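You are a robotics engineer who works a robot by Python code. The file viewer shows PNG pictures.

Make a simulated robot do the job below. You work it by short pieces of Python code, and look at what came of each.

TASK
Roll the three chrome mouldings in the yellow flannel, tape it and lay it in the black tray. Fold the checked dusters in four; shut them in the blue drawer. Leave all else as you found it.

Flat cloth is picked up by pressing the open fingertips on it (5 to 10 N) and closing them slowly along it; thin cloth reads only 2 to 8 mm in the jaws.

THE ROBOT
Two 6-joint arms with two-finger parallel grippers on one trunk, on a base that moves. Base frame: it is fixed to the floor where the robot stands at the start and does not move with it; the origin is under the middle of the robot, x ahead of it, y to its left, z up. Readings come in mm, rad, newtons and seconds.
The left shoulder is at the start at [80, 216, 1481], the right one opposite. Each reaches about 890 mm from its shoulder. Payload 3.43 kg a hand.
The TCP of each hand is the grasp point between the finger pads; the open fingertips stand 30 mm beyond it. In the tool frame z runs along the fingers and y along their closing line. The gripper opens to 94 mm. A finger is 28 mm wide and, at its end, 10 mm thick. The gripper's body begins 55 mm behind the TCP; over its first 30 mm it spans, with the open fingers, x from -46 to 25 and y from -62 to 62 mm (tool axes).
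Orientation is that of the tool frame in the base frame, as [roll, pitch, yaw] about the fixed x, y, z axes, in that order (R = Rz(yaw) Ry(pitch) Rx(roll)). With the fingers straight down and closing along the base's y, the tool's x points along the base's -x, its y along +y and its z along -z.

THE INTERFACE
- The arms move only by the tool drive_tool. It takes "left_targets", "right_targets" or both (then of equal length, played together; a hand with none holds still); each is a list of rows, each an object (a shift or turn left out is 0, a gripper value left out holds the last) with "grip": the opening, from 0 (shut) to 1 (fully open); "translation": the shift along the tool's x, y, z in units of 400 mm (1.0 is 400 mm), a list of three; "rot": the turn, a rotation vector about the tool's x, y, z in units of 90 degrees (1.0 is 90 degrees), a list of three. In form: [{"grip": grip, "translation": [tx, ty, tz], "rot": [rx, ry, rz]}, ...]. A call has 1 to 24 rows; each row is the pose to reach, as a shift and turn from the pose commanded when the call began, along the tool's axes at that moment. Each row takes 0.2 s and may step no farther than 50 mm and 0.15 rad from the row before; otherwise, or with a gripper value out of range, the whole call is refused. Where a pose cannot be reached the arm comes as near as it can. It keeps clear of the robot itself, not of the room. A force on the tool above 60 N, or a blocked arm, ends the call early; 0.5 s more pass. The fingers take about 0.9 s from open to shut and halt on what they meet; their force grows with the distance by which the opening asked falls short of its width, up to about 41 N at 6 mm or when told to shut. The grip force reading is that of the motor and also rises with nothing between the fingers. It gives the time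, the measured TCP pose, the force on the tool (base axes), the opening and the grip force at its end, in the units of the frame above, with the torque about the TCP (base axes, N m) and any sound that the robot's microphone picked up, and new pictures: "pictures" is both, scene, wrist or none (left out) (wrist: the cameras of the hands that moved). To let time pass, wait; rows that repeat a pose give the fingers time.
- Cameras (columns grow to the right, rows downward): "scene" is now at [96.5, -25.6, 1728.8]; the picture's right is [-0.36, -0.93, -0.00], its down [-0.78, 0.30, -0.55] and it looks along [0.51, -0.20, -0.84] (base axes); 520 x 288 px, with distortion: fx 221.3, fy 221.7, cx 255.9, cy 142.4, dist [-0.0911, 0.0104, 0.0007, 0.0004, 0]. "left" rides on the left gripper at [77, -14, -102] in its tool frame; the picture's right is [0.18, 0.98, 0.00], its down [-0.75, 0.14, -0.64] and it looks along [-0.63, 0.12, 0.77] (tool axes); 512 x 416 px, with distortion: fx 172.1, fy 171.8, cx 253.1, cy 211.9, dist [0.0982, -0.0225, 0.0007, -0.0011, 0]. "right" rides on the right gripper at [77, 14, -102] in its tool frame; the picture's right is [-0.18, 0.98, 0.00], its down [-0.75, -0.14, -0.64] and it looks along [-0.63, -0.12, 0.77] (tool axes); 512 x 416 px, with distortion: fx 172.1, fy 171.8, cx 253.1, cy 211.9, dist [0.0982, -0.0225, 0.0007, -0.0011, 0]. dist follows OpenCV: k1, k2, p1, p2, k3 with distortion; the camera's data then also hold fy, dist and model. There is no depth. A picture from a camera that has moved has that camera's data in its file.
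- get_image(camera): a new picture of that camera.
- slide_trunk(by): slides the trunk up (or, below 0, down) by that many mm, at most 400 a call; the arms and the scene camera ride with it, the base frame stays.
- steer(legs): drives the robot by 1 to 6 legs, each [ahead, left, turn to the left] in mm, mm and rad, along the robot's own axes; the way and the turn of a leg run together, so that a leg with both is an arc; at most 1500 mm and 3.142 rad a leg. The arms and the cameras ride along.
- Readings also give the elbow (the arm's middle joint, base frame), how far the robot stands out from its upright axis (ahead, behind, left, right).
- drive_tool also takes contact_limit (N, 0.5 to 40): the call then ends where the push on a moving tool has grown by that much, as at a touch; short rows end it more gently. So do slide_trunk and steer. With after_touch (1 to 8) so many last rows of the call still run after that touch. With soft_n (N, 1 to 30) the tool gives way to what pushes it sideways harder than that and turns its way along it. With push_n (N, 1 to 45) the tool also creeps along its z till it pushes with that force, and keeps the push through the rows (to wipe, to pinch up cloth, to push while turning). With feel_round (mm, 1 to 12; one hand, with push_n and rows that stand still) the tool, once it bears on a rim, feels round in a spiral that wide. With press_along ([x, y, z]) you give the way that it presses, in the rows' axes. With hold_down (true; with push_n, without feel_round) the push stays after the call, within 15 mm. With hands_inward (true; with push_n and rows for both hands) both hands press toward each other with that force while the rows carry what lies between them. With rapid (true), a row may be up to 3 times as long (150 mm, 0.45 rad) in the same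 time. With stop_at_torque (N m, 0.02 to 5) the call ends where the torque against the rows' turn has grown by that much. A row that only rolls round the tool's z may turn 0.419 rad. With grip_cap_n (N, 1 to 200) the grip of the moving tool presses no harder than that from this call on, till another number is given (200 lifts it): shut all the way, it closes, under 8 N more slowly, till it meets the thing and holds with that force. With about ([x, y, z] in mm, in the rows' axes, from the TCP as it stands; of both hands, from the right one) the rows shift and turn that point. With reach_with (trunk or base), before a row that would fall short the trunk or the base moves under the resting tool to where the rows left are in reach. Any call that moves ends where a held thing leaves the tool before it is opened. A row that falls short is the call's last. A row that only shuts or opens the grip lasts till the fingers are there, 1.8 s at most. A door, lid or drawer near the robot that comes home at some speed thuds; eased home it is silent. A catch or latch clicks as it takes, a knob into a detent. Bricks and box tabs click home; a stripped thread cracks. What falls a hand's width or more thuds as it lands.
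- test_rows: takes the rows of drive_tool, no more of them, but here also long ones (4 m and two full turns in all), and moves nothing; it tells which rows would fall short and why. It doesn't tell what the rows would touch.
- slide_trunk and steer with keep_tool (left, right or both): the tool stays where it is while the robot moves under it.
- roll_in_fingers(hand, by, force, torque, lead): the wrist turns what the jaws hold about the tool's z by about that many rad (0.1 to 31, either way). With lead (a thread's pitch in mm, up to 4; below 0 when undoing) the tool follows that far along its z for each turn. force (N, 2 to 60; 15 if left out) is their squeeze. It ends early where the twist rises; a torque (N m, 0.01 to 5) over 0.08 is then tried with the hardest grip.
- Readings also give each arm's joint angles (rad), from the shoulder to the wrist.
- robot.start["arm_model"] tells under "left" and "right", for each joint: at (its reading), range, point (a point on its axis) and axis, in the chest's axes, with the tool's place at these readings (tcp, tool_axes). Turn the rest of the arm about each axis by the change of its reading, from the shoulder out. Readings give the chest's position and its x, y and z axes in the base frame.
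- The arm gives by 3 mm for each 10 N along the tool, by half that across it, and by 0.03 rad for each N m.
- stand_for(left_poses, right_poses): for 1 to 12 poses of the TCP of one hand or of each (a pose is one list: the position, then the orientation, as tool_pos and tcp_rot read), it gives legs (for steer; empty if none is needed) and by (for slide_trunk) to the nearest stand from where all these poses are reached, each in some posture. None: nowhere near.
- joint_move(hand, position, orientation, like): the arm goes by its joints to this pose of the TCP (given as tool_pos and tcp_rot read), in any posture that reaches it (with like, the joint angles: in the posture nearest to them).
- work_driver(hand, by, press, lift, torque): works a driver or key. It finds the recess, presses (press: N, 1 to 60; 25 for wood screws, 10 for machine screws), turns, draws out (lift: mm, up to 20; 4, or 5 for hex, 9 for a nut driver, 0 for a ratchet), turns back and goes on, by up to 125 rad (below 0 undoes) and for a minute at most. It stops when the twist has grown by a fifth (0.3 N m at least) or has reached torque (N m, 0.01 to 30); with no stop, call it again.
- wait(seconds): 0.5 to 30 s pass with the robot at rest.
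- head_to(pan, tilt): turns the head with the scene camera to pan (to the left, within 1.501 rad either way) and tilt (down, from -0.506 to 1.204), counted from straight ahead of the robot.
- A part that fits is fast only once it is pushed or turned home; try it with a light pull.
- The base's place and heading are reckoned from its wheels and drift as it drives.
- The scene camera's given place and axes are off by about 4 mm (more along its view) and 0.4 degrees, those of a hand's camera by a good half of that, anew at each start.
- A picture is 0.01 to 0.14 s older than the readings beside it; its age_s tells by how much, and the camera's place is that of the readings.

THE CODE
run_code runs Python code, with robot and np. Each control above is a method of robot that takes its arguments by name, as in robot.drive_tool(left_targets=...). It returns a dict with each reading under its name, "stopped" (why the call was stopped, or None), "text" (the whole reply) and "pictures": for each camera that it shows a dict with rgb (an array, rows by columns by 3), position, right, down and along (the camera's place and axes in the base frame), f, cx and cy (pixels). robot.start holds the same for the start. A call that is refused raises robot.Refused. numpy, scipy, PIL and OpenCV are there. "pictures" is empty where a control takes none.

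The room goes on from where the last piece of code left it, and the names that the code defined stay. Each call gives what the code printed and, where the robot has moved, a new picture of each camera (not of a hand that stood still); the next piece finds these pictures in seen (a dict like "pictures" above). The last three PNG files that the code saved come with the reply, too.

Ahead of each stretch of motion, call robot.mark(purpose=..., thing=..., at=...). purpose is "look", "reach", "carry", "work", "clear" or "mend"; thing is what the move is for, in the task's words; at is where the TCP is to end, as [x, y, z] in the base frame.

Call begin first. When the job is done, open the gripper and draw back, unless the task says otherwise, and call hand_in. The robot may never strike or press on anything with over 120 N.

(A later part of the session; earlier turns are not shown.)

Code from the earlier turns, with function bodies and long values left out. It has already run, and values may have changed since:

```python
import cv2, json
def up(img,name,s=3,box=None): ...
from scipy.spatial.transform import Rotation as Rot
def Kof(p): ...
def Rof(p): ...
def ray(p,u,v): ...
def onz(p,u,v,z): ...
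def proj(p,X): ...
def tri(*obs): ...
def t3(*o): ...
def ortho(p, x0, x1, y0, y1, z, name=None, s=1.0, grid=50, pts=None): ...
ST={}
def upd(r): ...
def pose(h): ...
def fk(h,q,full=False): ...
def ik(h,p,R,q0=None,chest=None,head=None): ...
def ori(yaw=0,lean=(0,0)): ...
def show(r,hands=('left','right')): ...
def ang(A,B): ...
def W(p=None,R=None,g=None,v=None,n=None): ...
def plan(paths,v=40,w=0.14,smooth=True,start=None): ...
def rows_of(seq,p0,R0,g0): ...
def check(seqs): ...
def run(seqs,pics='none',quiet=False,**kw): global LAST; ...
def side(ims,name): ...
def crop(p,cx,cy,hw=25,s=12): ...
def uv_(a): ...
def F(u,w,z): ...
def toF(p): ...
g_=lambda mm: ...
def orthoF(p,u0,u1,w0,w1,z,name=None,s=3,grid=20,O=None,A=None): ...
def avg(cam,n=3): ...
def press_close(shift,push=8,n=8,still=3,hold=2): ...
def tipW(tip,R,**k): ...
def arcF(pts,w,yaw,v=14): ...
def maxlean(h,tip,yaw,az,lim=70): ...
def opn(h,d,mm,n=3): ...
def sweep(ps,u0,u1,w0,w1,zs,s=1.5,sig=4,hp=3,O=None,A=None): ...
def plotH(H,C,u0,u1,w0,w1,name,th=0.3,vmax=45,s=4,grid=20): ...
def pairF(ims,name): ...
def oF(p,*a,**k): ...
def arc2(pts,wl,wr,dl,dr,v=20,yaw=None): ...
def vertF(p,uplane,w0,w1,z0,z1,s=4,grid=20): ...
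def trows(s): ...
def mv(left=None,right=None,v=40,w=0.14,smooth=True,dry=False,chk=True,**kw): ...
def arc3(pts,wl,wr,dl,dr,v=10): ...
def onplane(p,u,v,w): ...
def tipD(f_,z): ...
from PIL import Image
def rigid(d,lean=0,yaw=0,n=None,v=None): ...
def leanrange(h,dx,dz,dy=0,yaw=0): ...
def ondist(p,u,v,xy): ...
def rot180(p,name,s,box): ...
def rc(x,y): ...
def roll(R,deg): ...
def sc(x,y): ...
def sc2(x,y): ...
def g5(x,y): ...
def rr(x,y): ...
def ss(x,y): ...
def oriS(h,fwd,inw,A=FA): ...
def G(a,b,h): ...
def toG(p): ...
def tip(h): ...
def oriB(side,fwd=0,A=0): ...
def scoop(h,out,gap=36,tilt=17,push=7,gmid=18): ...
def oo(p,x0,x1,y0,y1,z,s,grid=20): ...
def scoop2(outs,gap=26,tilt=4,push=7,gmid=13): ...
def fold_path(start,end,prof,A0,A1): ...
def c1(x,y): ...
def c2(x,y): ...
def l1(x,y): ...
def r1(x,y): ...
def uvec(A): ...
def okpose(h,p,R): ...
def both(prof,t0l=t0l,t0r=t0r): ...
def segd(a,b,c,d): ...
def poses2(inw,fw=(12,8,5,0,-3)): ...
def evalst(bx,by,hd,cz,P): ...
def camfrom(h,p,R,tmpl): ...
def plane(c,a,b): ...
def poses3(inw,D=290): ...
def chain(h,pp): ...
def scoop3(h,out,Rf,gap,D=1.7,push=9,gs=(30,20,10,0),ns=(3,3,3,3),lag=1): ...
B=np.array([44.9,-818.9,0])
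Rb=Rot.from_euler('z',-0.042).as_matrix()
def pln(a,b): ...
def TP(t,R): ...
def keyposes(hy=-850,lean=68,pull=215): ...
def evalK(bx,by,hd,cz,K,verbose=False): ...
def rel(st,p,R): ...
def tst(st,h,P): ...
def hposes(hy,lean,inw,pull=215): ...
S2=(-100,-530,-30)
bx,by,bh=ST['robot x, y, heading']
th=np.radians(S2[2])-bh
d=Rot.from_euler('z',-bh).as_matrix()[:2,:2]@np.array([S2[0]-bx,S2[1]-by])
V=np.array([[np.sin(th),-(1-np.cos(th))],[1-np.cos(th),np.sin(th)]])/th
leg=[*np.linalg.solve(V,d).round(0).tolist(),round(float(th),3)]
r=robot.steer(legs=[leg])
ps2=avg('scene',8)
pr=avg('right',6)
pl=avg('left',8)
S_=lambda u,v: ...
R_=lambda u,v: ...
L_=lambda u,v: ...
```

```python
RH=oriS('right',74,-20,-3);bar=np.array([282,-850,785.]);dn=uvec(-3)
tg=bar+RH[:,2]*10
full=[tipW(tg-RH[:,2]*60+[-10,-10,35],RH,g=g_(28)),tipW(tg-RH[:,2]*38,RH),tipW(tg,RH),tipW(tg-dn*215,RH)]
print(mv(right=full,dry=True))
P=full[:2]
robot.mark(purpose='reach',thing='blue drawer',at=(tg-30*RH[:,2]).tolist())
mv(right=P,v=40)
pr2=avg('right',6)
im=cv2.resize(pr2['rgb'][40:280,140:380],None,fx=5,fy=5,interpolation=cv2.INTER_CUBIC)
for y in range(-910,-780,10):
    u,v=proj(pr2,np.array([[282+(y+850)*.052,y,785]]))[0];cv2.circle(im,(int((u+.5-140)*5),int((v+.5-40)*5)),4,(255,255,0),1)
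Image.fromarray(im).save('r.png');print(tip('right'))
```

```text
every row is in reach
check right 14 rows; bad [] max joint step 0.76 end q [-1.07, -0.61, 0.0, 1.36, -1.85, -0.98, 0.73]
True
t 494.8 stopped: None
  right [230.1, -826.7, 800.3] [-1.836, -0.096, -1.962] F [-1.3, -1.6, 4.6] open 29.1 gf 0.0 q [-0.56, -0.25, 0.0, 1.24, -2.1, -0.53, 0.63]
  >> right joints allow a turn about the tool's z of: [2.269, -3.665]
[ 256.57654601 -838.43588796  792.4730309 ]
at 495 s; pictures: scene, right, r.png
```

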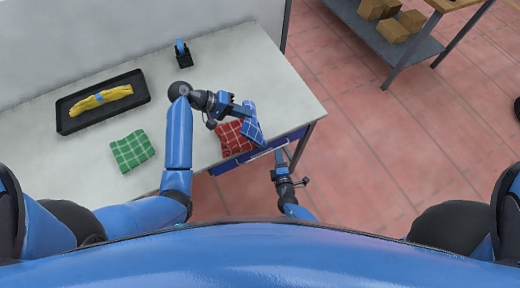

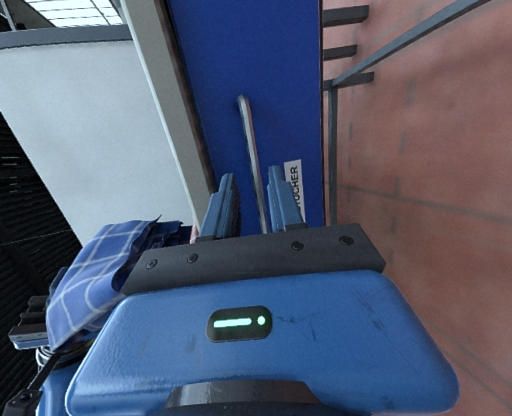

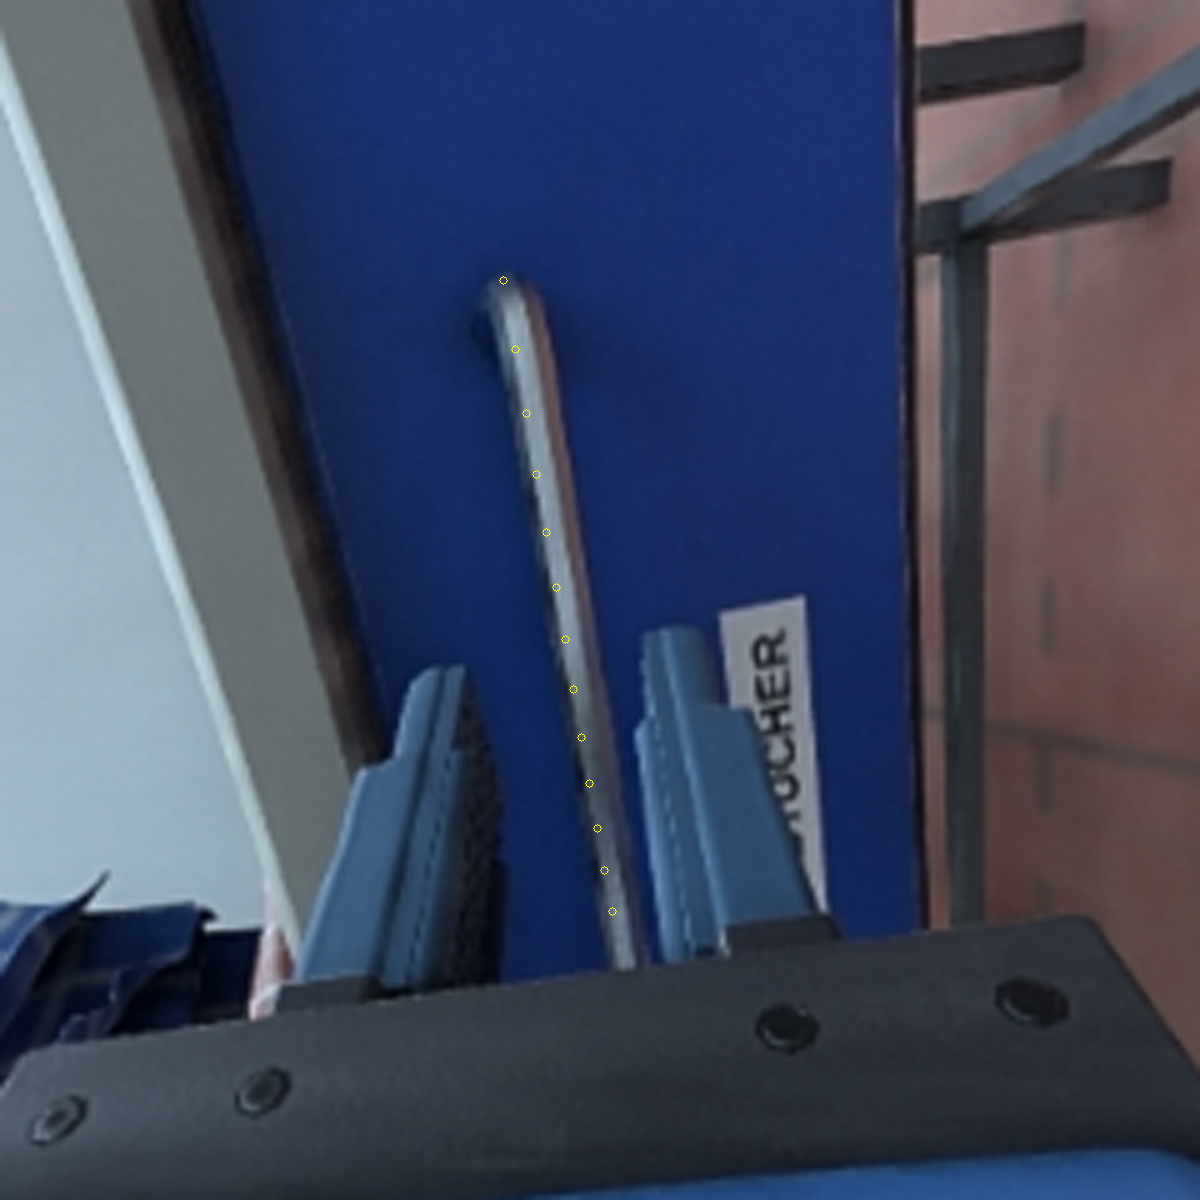

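```python
def pl3(p,a,b):
    o,d1=ray(p,*a);o,d2=ray(p,*b);n=np.cross(d1,d2);return o,n/np.linalg.norm(n)
o1,n1=pl3(pr2,(140+527/5-.4,40+340/5-.4),(140+625/5-.4,40+930/5-.4))
o2,n2=pl3(ps2,S_(560,690)[1:],S_(1030,463)[1:])
for y in (-900,-850,-800): print(np.linalg.solve(np.array([n1,n2,[0,1,0]]),[n1@o1,n2@o2,y]).round(1))
bar=np.array([282,-850,783.]);tg=bar+RH[:,2]*11
robot.mark(purpose='reach',thing='blue drawer',at=(tg-30*RH[:,2]).tolist())
mv(right=[tipW(tg,RH,n=3)],v=14,contact_limit=12)
mv(right=[W(g=0,n=2),W(n=1)],smooth=False)
print(tip('right'))
pr3=avg('right',4);up(pr3['rgb'],'r.png',4,(140,40,380,280))
```

```text
[ 279.2 -900.   782.6]
[ 280.8 -850.   782.9]
[ 282.4 -800.   783.1]
t 496.9 stopped: None
  right [265.7, -843.5, 788.3] [-1.836, -0.096, -1.962] F [-2.3, -1.0, 2.8] open 29.1 gf 0.0 q [-0.48, -0.13, 0.0, 1.09, -2.27, -0.49, 0.77]
  >> right joints allow a turn about the tool's z of: [2.094, -3.84]
t 498.4 stopped: None
  right [265.2, -843.4, 787.6] [-1.834, -0.092, -1.957] F [-2.9, -0.6, 3.1] open 9.6 gf 40.7 q [-0.48, -0.13, 0.0, 1.08, -2.3, -0.49, 0.8]
  >> right joints allow a turn about the tool's z of: [2.094, -3.665]
[ 291.76320802 -854.97532453  779.8277518 ]
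at 498 s; pictures: scene, right, r.png
```

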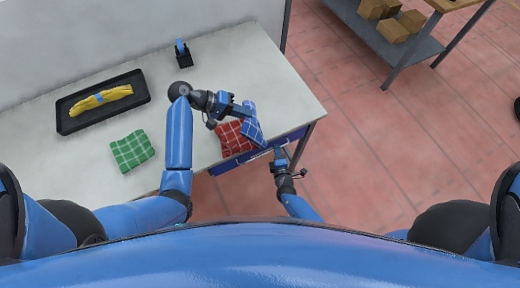

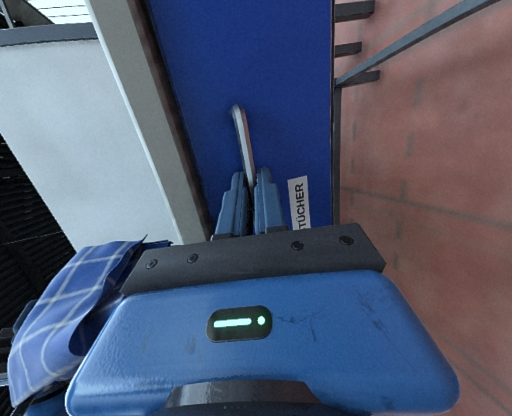

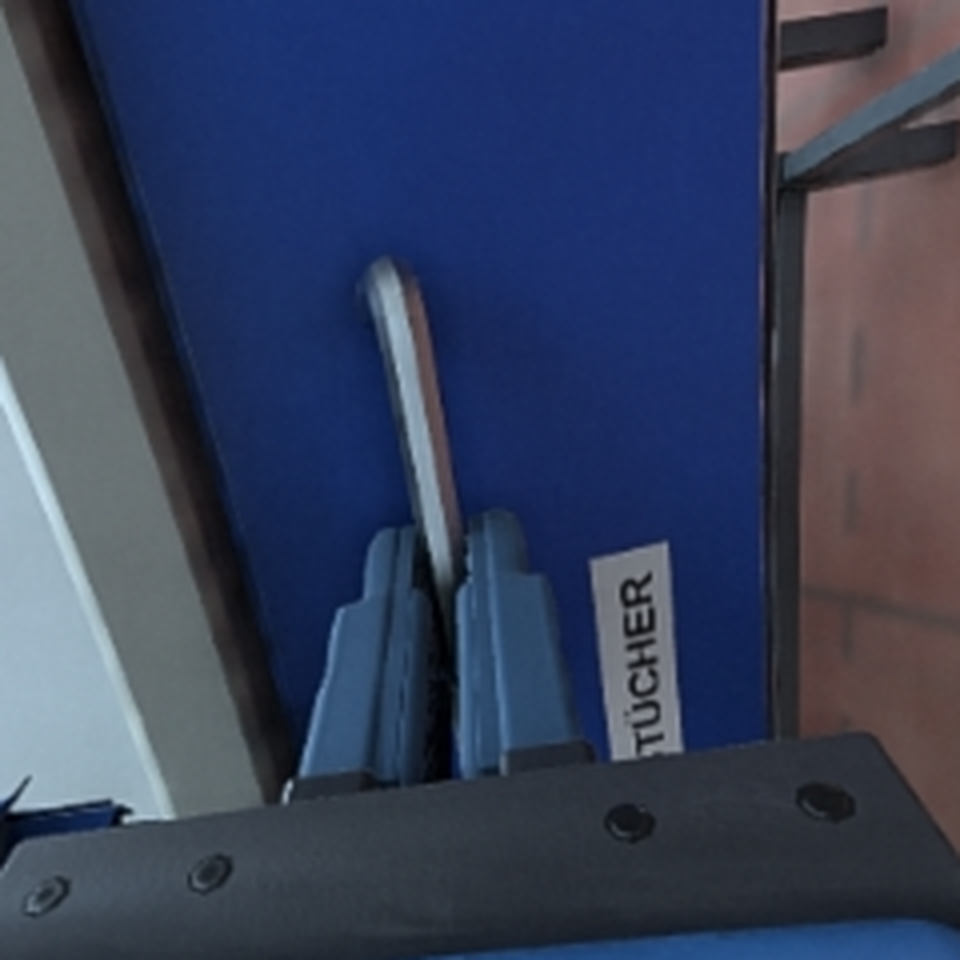

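```python
B2=np.array([-106.5,-533.4,0]);Rb2=Rot.from_euler('z',-0.515).as_matrix()
def pln2(a,b):
    o,n=pl3(pr,(a[0]/3,a[1]/3),(b[0]/3,b[1]/3));return Rb2.T@(o-B2),Rb2.T@n
cl2=camfrom('left',[411.4,-519.6,989.0],Rot.from_euler('xyz',[2.827,-0.002,1.536]).as_matrix(),pl);print(cl2['position'])
def pln(a,b):
    o,n=pl3(cl2,(a[0]/4,30+a[1]/4),(b[0]/4,30+b[1]/4));return Rb.T@(o-B),Rb.T@n
LC={'Lb':((563,483),(0,1005)),'Lf':((572,518),(0,1445)),'Rb':((588,660),(100,1280)),'Rf':((590,662),(100,1540))}
for kr,r in {'a':((1470,850),(1470,1240)),'b':((1478,850),(1533,1130))}.items():
  for kl,l in LC.items():
    o1,n1=pln(*l);o2,n2=pln2(*r)
    print(kr,kl,''.join(str(np.linalg.solve(np.array([n1,n2,[0,0,1]]),[n1@o1,n2@o2,z]).round(0).astype(int)) for z in (300,500,700,830,1100)))
p,R=pose('right');dn=uvec(-3.1)
P=[W(p-dn*d,R) for d in (4,12,26,46,70,96,122,148,172,192,205,210)]
print(mv(right=P,dry=True,smooth=False))
```

```text
[ 366.54728466 -439.42458681 1080.88234649]
a Lb [223 116 300][178 117 500][132 119 700][103 120 830][  42  122 1100]
a Lf [223 115 300][190  99 500][156  84 700][135  73 830][  90   52 1100]
a Rb [278  34 300][228  43 500][178  52 700][145  58 830][  77   70 1100]
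a Rf [263  57 300][224  50 500][185  42 700][159  37 830][ 107   27 1100]
b Lb [221 114 300][165 104 500][109  94 700][ 72  88 830][  -4   75 1100]
b Lf [222 113 300][181  85 500][140  58 700][114  40 830][  59    3 1100]
b Rb [283  41 300][223  36 500][163  31 700][124  28 830][  43   21 1100]
b Rf [265  62 300][219  41 500][173  20 700][143   6 830][  80  -22 1100]
every row is in reach
check right 12 rows; bad [] max joint step 0.07 end q [-0.68, -0.59, 0.0, 1.34, -2.24, -0.74, 0.89]
True
at 498 s; pictures: scene
```

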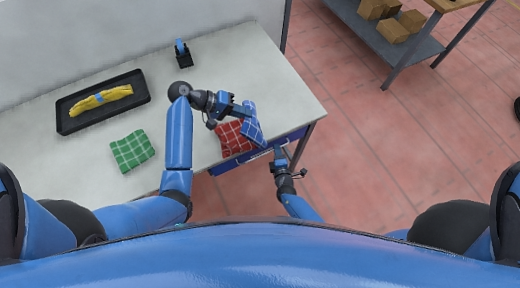

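```python
P=[W(p-dn*d,R) for d in (4,12,26,46,70,96,122,148,174,198,214,220)]
robot.mark(purpose='work',thing='blue drawer',at=P[-1]['p'].tolist())
mv(right=P,smooth=False,soft_n=8)
print(tip('right'))
ps=avg('scene',6);up(ps['rgb'],'s.png',8,(180,90,360,235))
pl=avg('left',4);Image.fromarray(pl['rgb']).resize((1536,1248),Image.LANCZOS).save('l.png')
```

```text
t 502.0 stopped: None
  right [54.7, -831.4, 787.8] [-1.834, -0.093, -1.96] F [17.6, -4.7, 2.7] open 9.6 gf 41.5 q [-0.89, -0.59, 0.0, 1.33, -2.02, -0.87, 0.8]
  >> right joints allow a turn about the tool's z of: [2.269, -3.84]
[  81.2254135  -843.06215258  780.02847276]
at 502 s; pictures: scene, right, s.png, l.png
```

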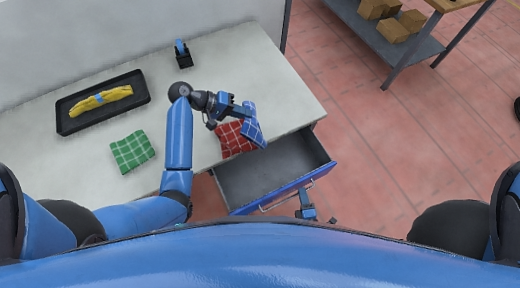

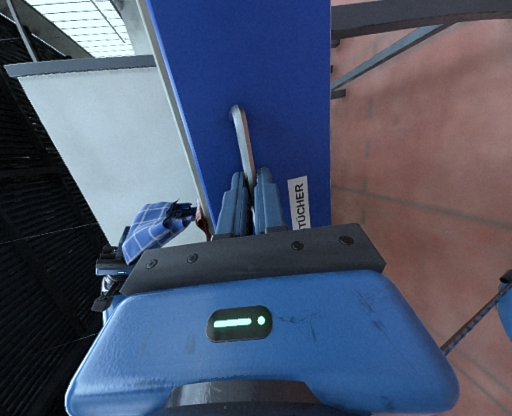

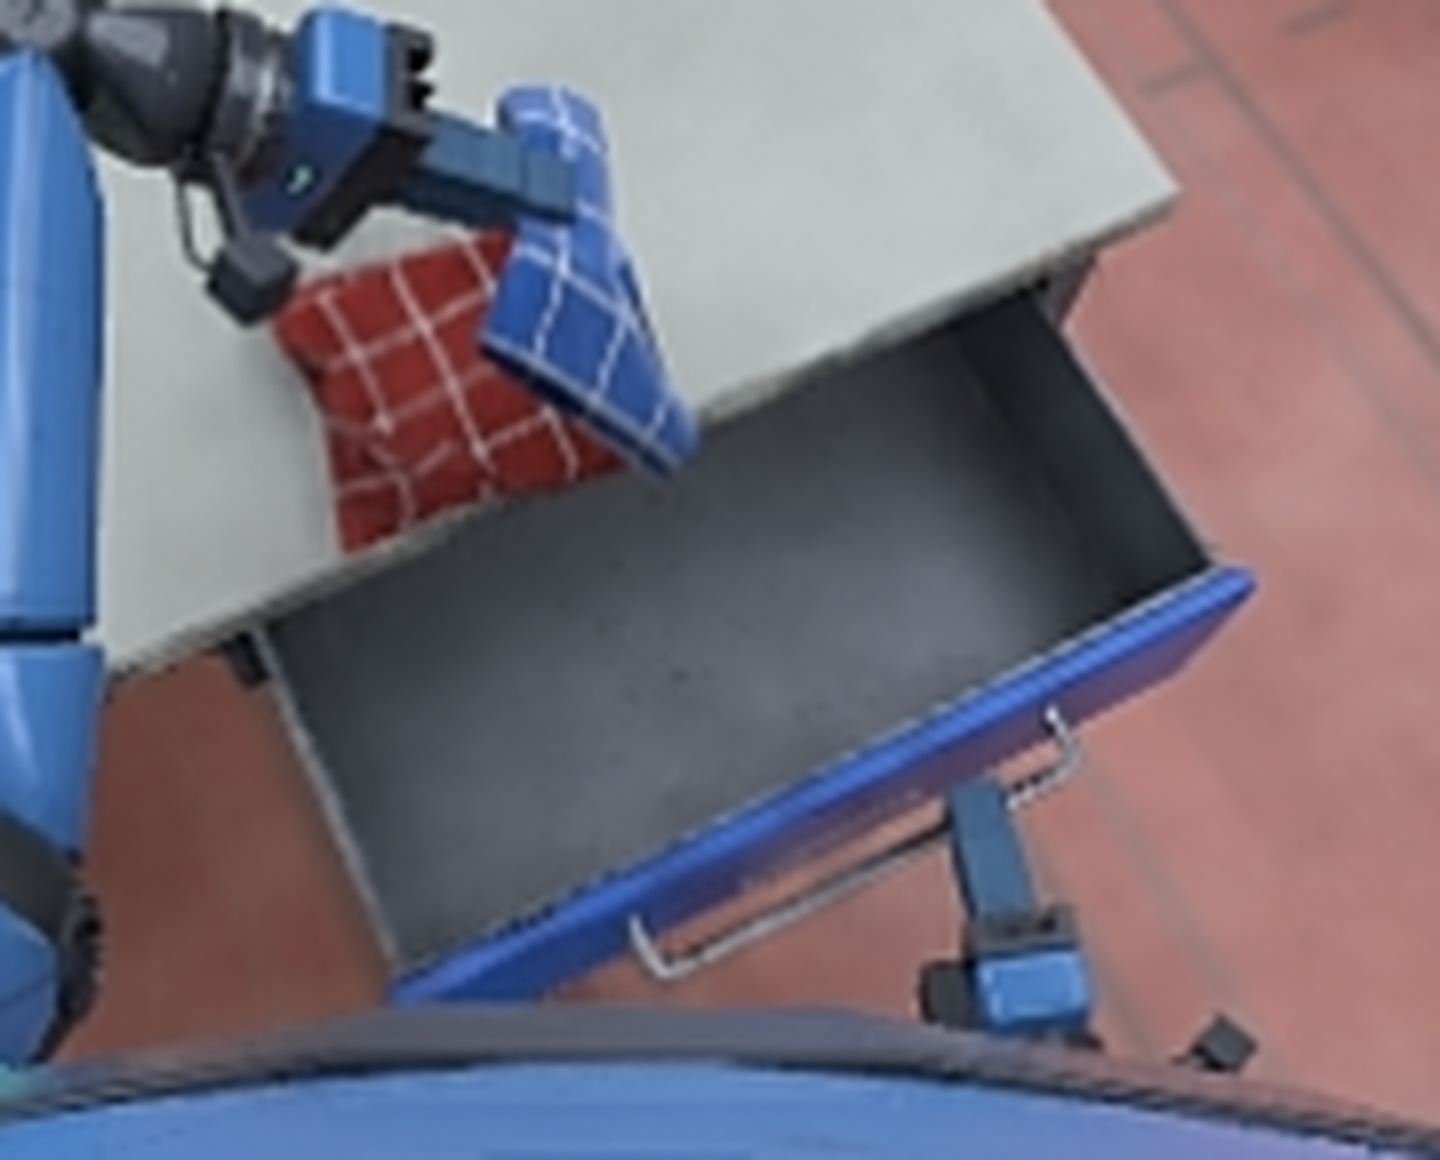

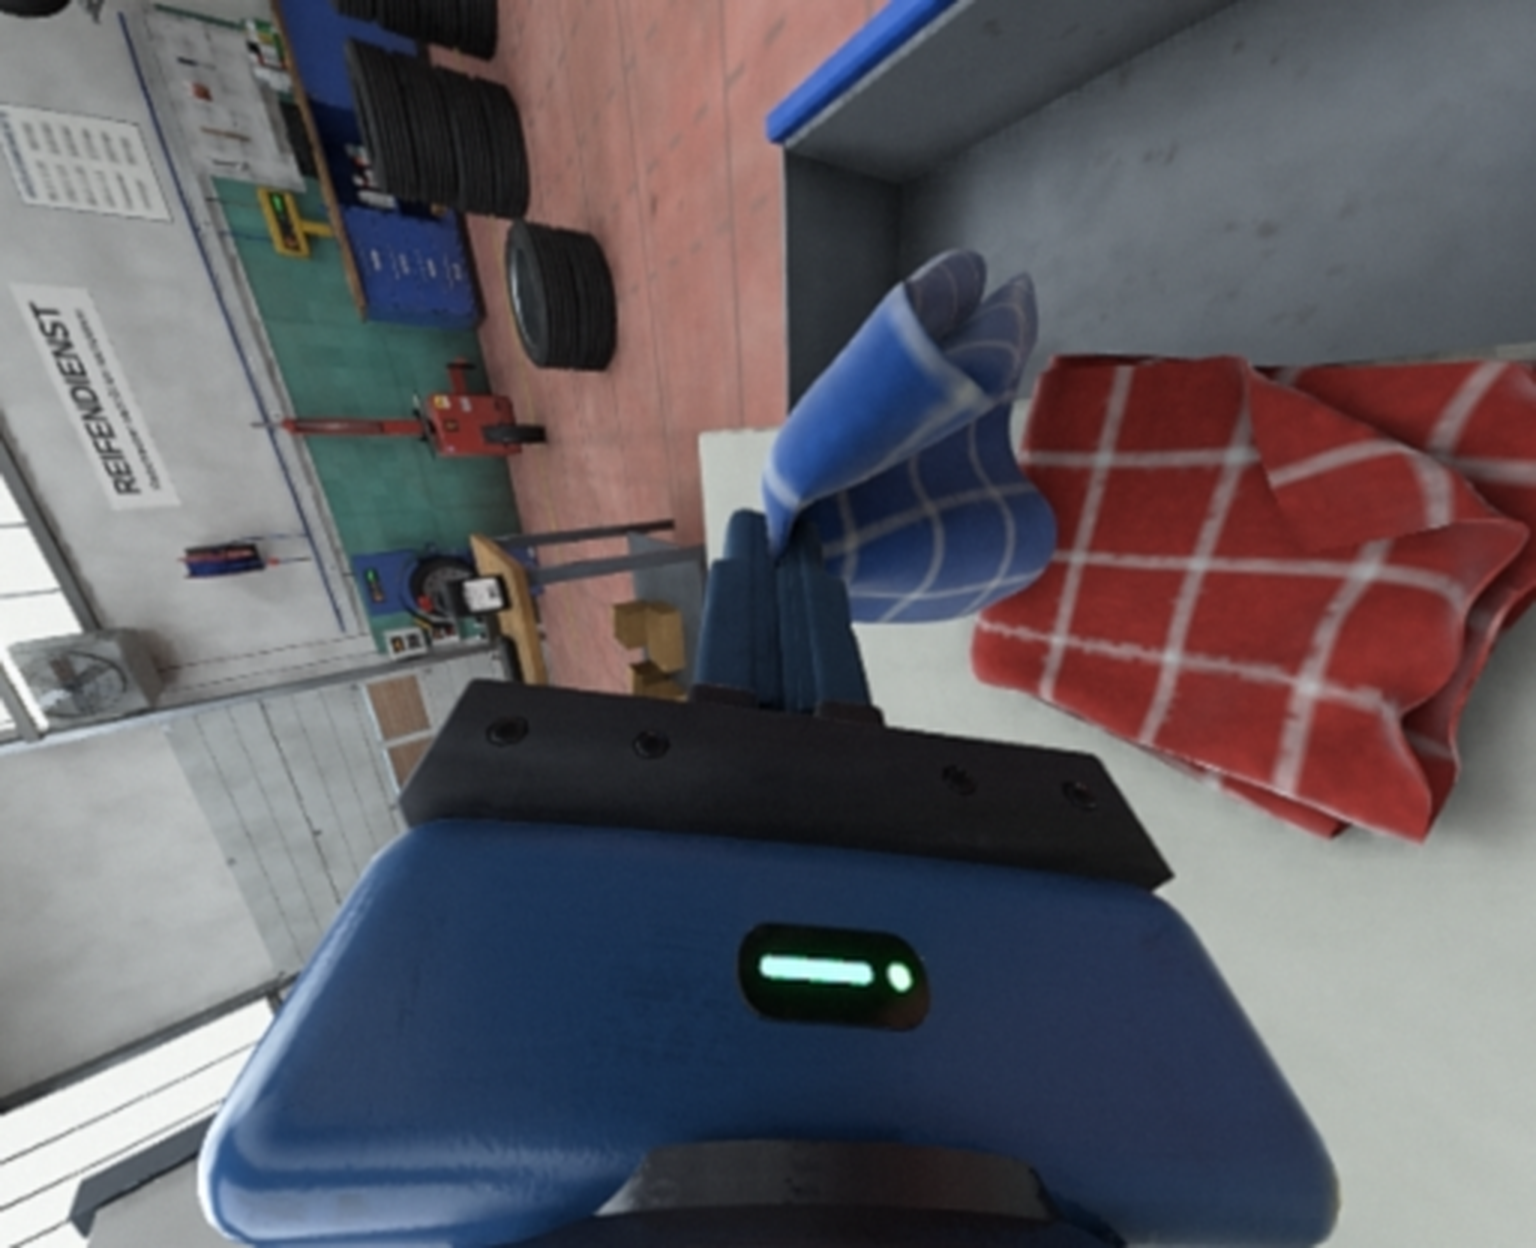

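```python
S_=lambda u,v:(ps,180+u/8-.44,90+v/8-.44)
L_=lambda u,v:(pl,u/3-.33,v/3-.33)
print('inner top front right',tri(S_(1210,563),L_(785,147)))
print('front top right outer',tri(S_(1254,578),L_(768,122)))
c=tri(S_(1210,563),L_(785,147))[0]
o,d=ray(*L_(903,183));t=(c[1]-o[1])/d[1];print('floor corner at same y',(o+d*t).round(0))
t=(c[0]-o[0])/d[0];print('floor corner at same x',(o+d*t).round(0))
for z in (700,710,720): print(z,'right floor line',np.round(onz(ps,*S_(950,335)[1:],z)),np.round(onz(ps,*S_(1105,600)[1:],z)),'left cam',np.round(onz(pl,*L_(903,183)[1:],z)),np.round(onz(pl,*L_(1235,0)[1:],z)))
for z in (810,820): print(z,'left rim',np.round(onz(ps,*S_(257,630)[1:],z)),np.round(onz(ps,*S_(400,975)[1:],z)),'right rim',np.round(onz(ps,*S_(1040,305)[1:],z)))
print('edge',[np.round(onz(ps,*S_(*q)[1:],860)).tolist() for q in ((120,668),(720,408),(1178,188))])
a=oo(ps,60,480,-1060,-520,710,2.5,20)
```

```text
inner top front right (array([  112.2, -1004.8,   820. ]), [0.4, 0.4])
front top right outer (array([   93.8, -1018.1,   823.6]), [0.7, 0.7])
floor corner at same y [  112. -1005.   702.]
floor corner at same x [  112. -1005.   702.]
700 right floor line [  332. -1017.   700.] [ 143. -997.  700.] left cam [  111. -1007.   700.] [ 124. -797.  700.]
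710 right floor line [  329. -1012.   710.] [ 141. -993.  710.] left cam [ 117. -998.  710.] [ 129. -793.  710.]
720 right floor line [  325. -1007.   720.] [ 140. -989.  720.] left cam [ 122. -988.  720.] [ 134. -789.  720.]
810 left rim [ 323. -564.  810.] [ 135. -551.  810.] right rim [  283. -1021.   810.]
820 left rim [ 319. -564.  820.] [ 133. -551.  820.] right rim [  279. -1016.   820.]
edge [[318.0, -499.0, 860.0], [296.0, -818.0, 860.0], [288.0, -1104.0, 860.0]]
at 502 s; pictures: _t.png
```

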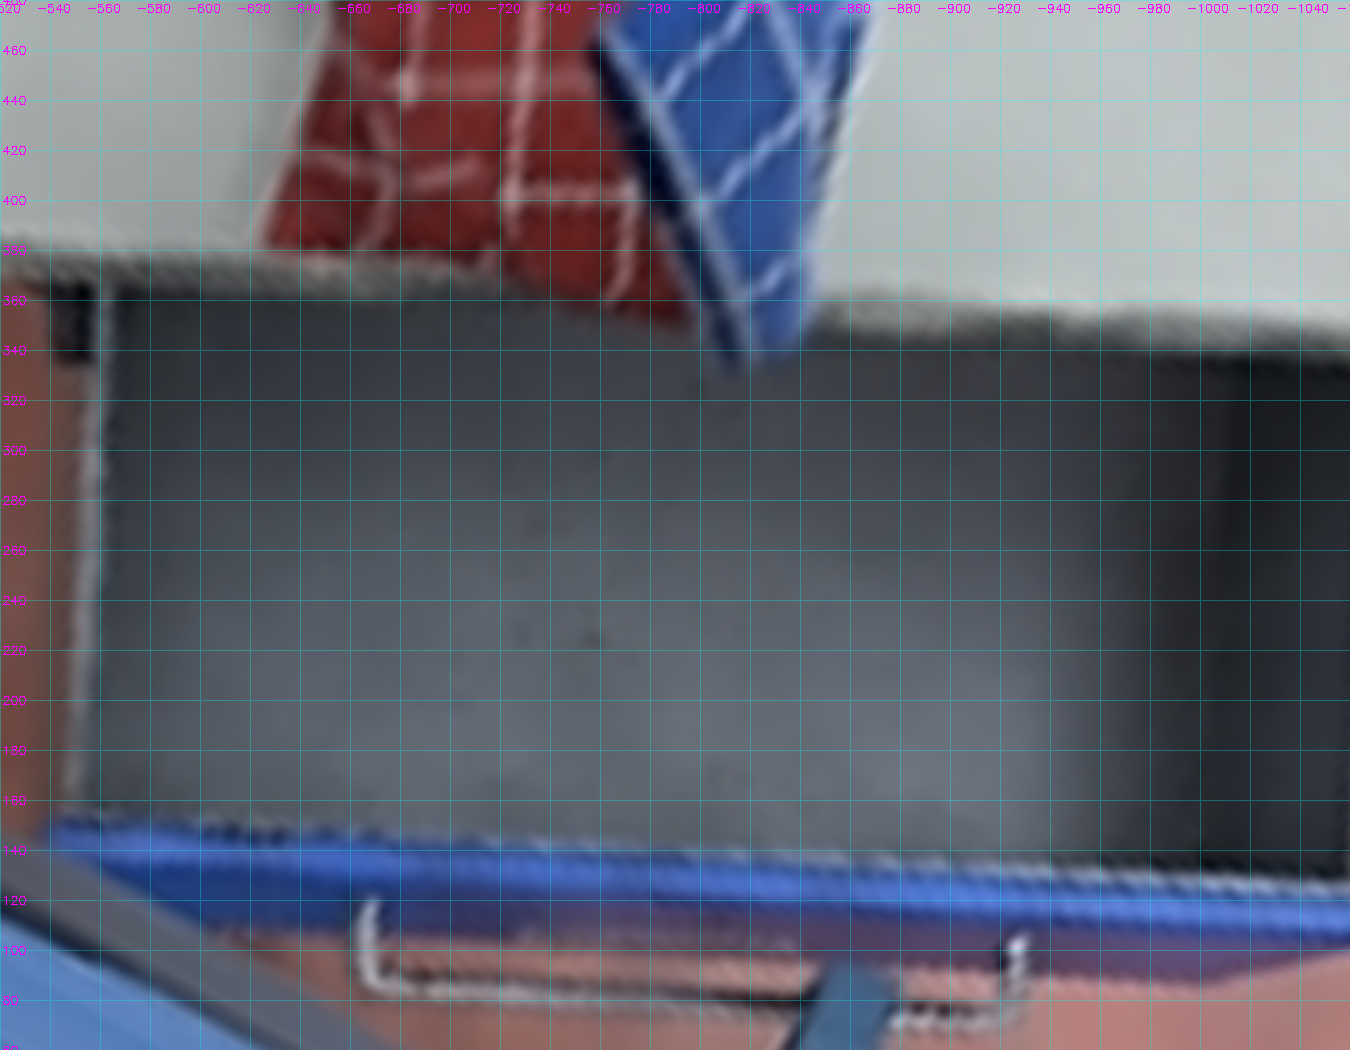

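```python
O=np.array([112,-1005,702.]);U=uvec(-3.1);Vv=uvec(86.9)
def Dw(u,v,h): return O+U*u+Vv*v+[0,0,h]
t=tip('left');Q=Rot.from_euler('z',np.degrees(ST['left_tcp_rot'][2])-180,degrees=True).as_matrix()
for nm,a,b in (('bottom near (lower half)',(672,475),(1025,275)),('bottom near (upper half)',(697,440),(960,252)),('spine near',(485,342),(975,400))):
    X,e=tri(S_(*a),L_(*b));print(nm,(Q.T@(X-t)).round(0),e)
A=-3.1
P=[tipW(Dw(150,130,315),oriB(-55,0,-14)),tipW(Dw(98,55,270),oriB(-48,0,A)),tipW(Dw(98,45,190),oriB(-42,0,A)),tipW(Dw(100,48,135),oriB(-40,0,A))]
P2=[tipW(Dw(108,72,105),oriB(-40,0,A)),tipW(Dw(116,102,72),oriB(-40,0,A)),tipW(Dw(121,124,40),oriB(-38,0,A)),tipW(Dw(122,136,14),oriB(-35,0,A))]
print(mv(left=P+P2,dry=True,v=30));print(t)
```

```text
bottom near (lower half) [ -71.  -45. -126.] [0.1, 0.1]
bottom near (upper half) [-71. -54. -96.] [3.2, 3.2]
spine near [-57.  36. -12.] [1.0, 1.0]
every row is in reach
check left 21 rows; bad [] max joint step 0.12 end q [-0.6, 0.27, 0.0, 0.84, 0.5, -0.62, 0.72]
True
[ 346.95681213 -761.97002668 1020.85790819]
at 502 s; pictures: scene
```

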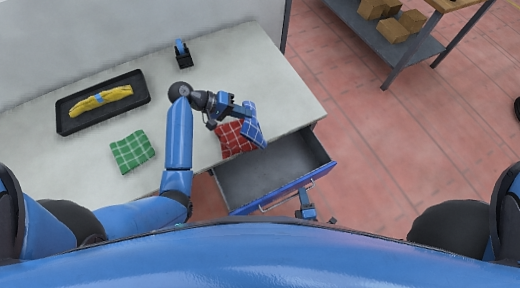

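```python
print(tip('left'))
P=[tipW(Dw(140,160,315),oriB(-55,0,-14)),tipW(Dw(98,80,262),oriB(-48,0,A)),tipW(Dw(98,68,190),oriB(-44,0,A)),tipW(Dw(101,68,136),oriB(-42,0,A))]
print(mv(left=P,dry=True,v=32))
robot.mark(purpose='carry',thing='blue checked duster',at=(Dw(122,140,14)-30*oriB(-35,0,A)[:,2]).tolist())
mv(left=P,v=32)
ps=avg('scene',4);up(ps['rgb'],'s.png',8,(180,90,360,235))
pl=avg('left',4);up(pl['rgb'],'z.png',3,(20,0,460,300))
```

```text
[ 346.95681213 -761.97002668 1020.85790819]
every row is in reach
check left 14 rows; bad [] max joint step 0.11 end q [-0.7, 0.23, 0.0, 1.25, 0.37, -0.83, 0.99]
True
t 506.1 stopped: None
  left [215.5, -923.1, 862.1] [-2.405, 0.0, 3.091] F [-1.3, 1.1, 1.8] open 3.8 gf 40.9 q [-0.7, 0.23, 0.0, 1.27, 0.36, -0.83, 1.01]
  >> left joints allow a turn about the tool's z of: [4.014, -1.92]
at 507 s; pictures: scene, left, s.png, z.png
```

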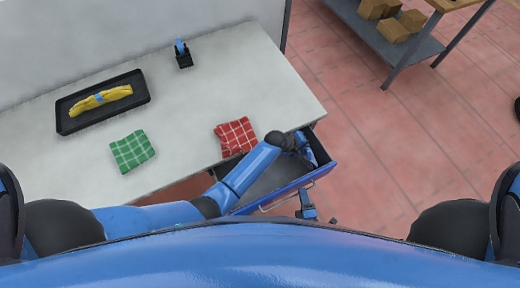

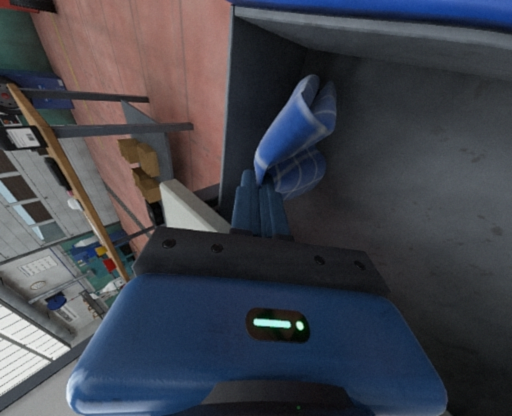

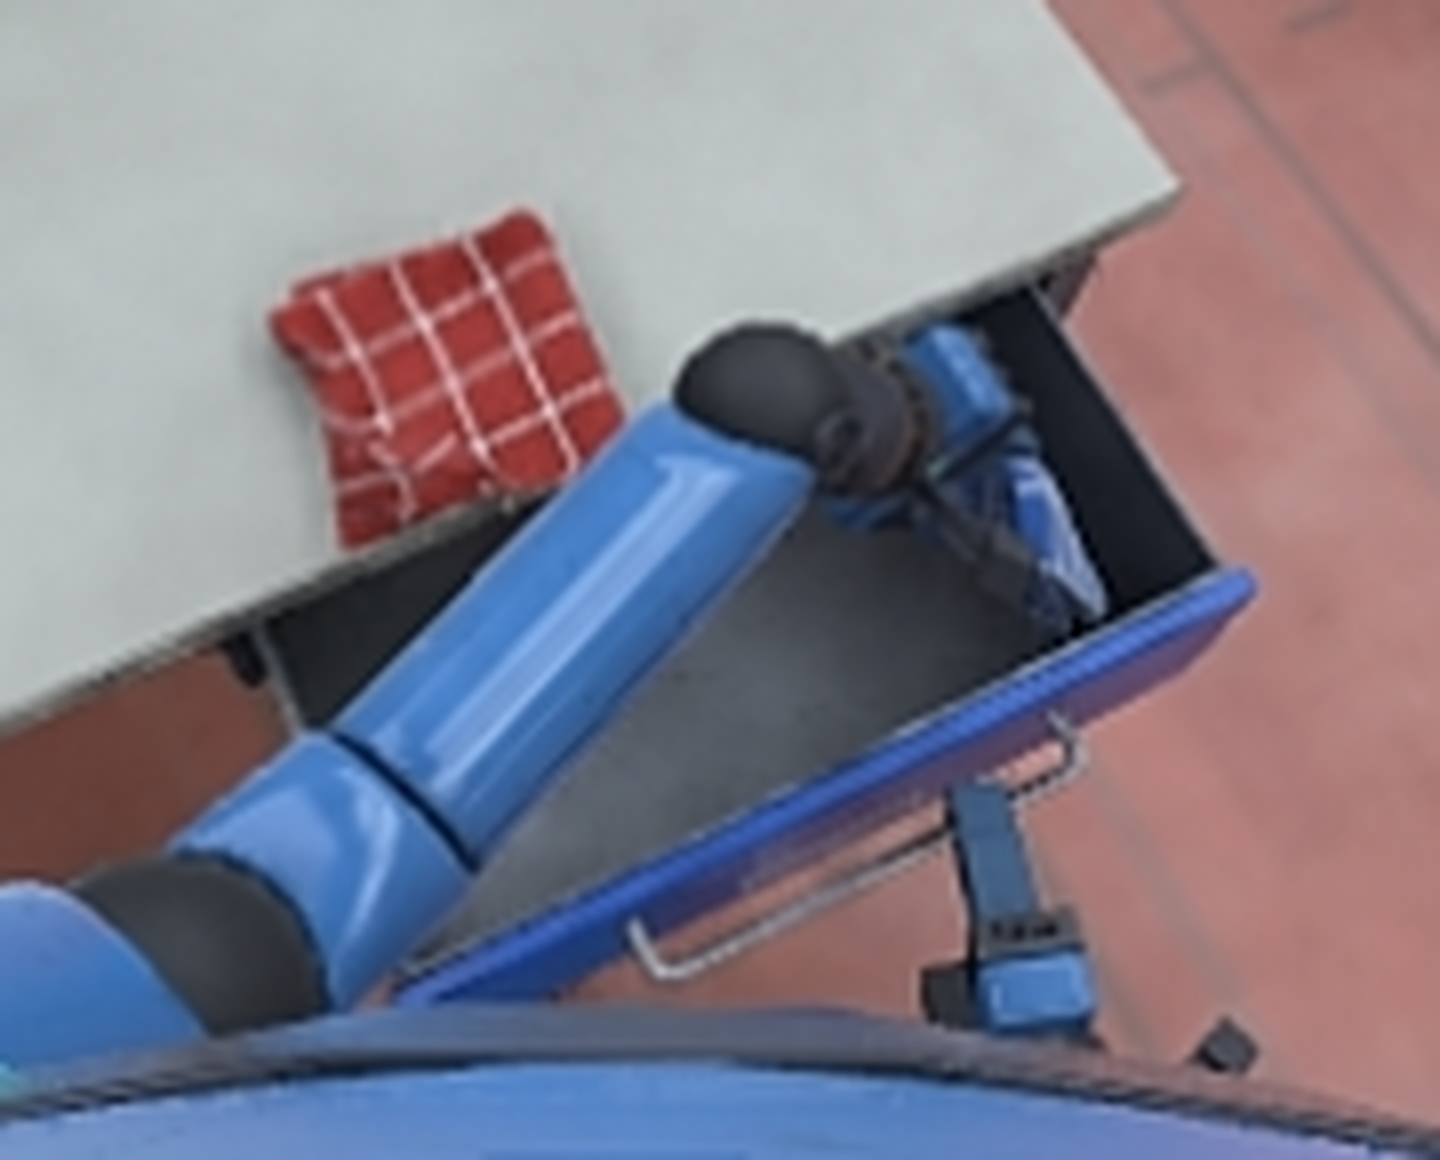

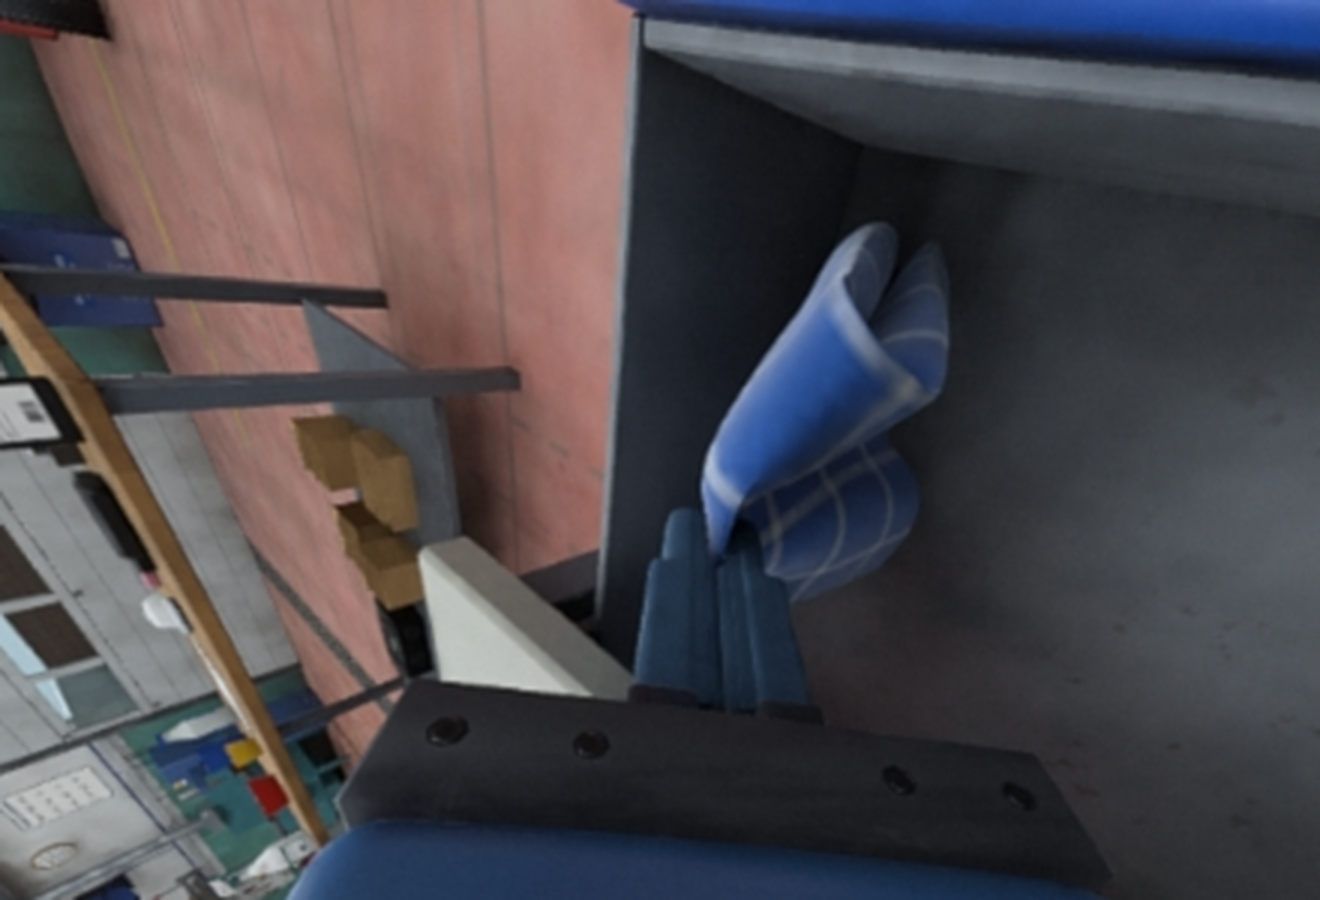

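```python
P=[tipW(Dw(106,80,122),oriB(-49,0,A)),tipW(Dw(115,102,97),oriB(-52,0,A)),tipW(Dw(121,130,62),oriB(-50,0,A)),tipW(Dw(122,152,32),oriB(-45,0,A)),tipW(Dw(122,160,17),oriB(-42,0,A))]
print(mv(left=P,dry=True,v=20))
mv(left=P,v=20)
ps=avg('scene',4);up(ps['rgb'],'s.png',8,(180,90,360,235))
pl=avg('left',4);up(pl['rgb'],'z.png',3,(20,0,460,300))
```

```text
every row is in reach
check left 10 rows; bad [] max joint step 0.13 end q [-0.54, 0.16, 0.0, 0.95, 0.72, -0.58, 0.5]
True
t 509.3 stopped: None
  left [244.4, -831.2, 741.6] [-2.409, 0.0, 3.084] F [-1.4, -1.0, 3.4] open 3.8 gf 40.9 q [-0.53, 0.16, 0.0, 0.96, 0.72, -0.59, 0.49]
  >> left joints allow a turn about the tool's z of: [3.491, -2.443]
at 509 s; pictures: scene, left, s.png, z.png
```

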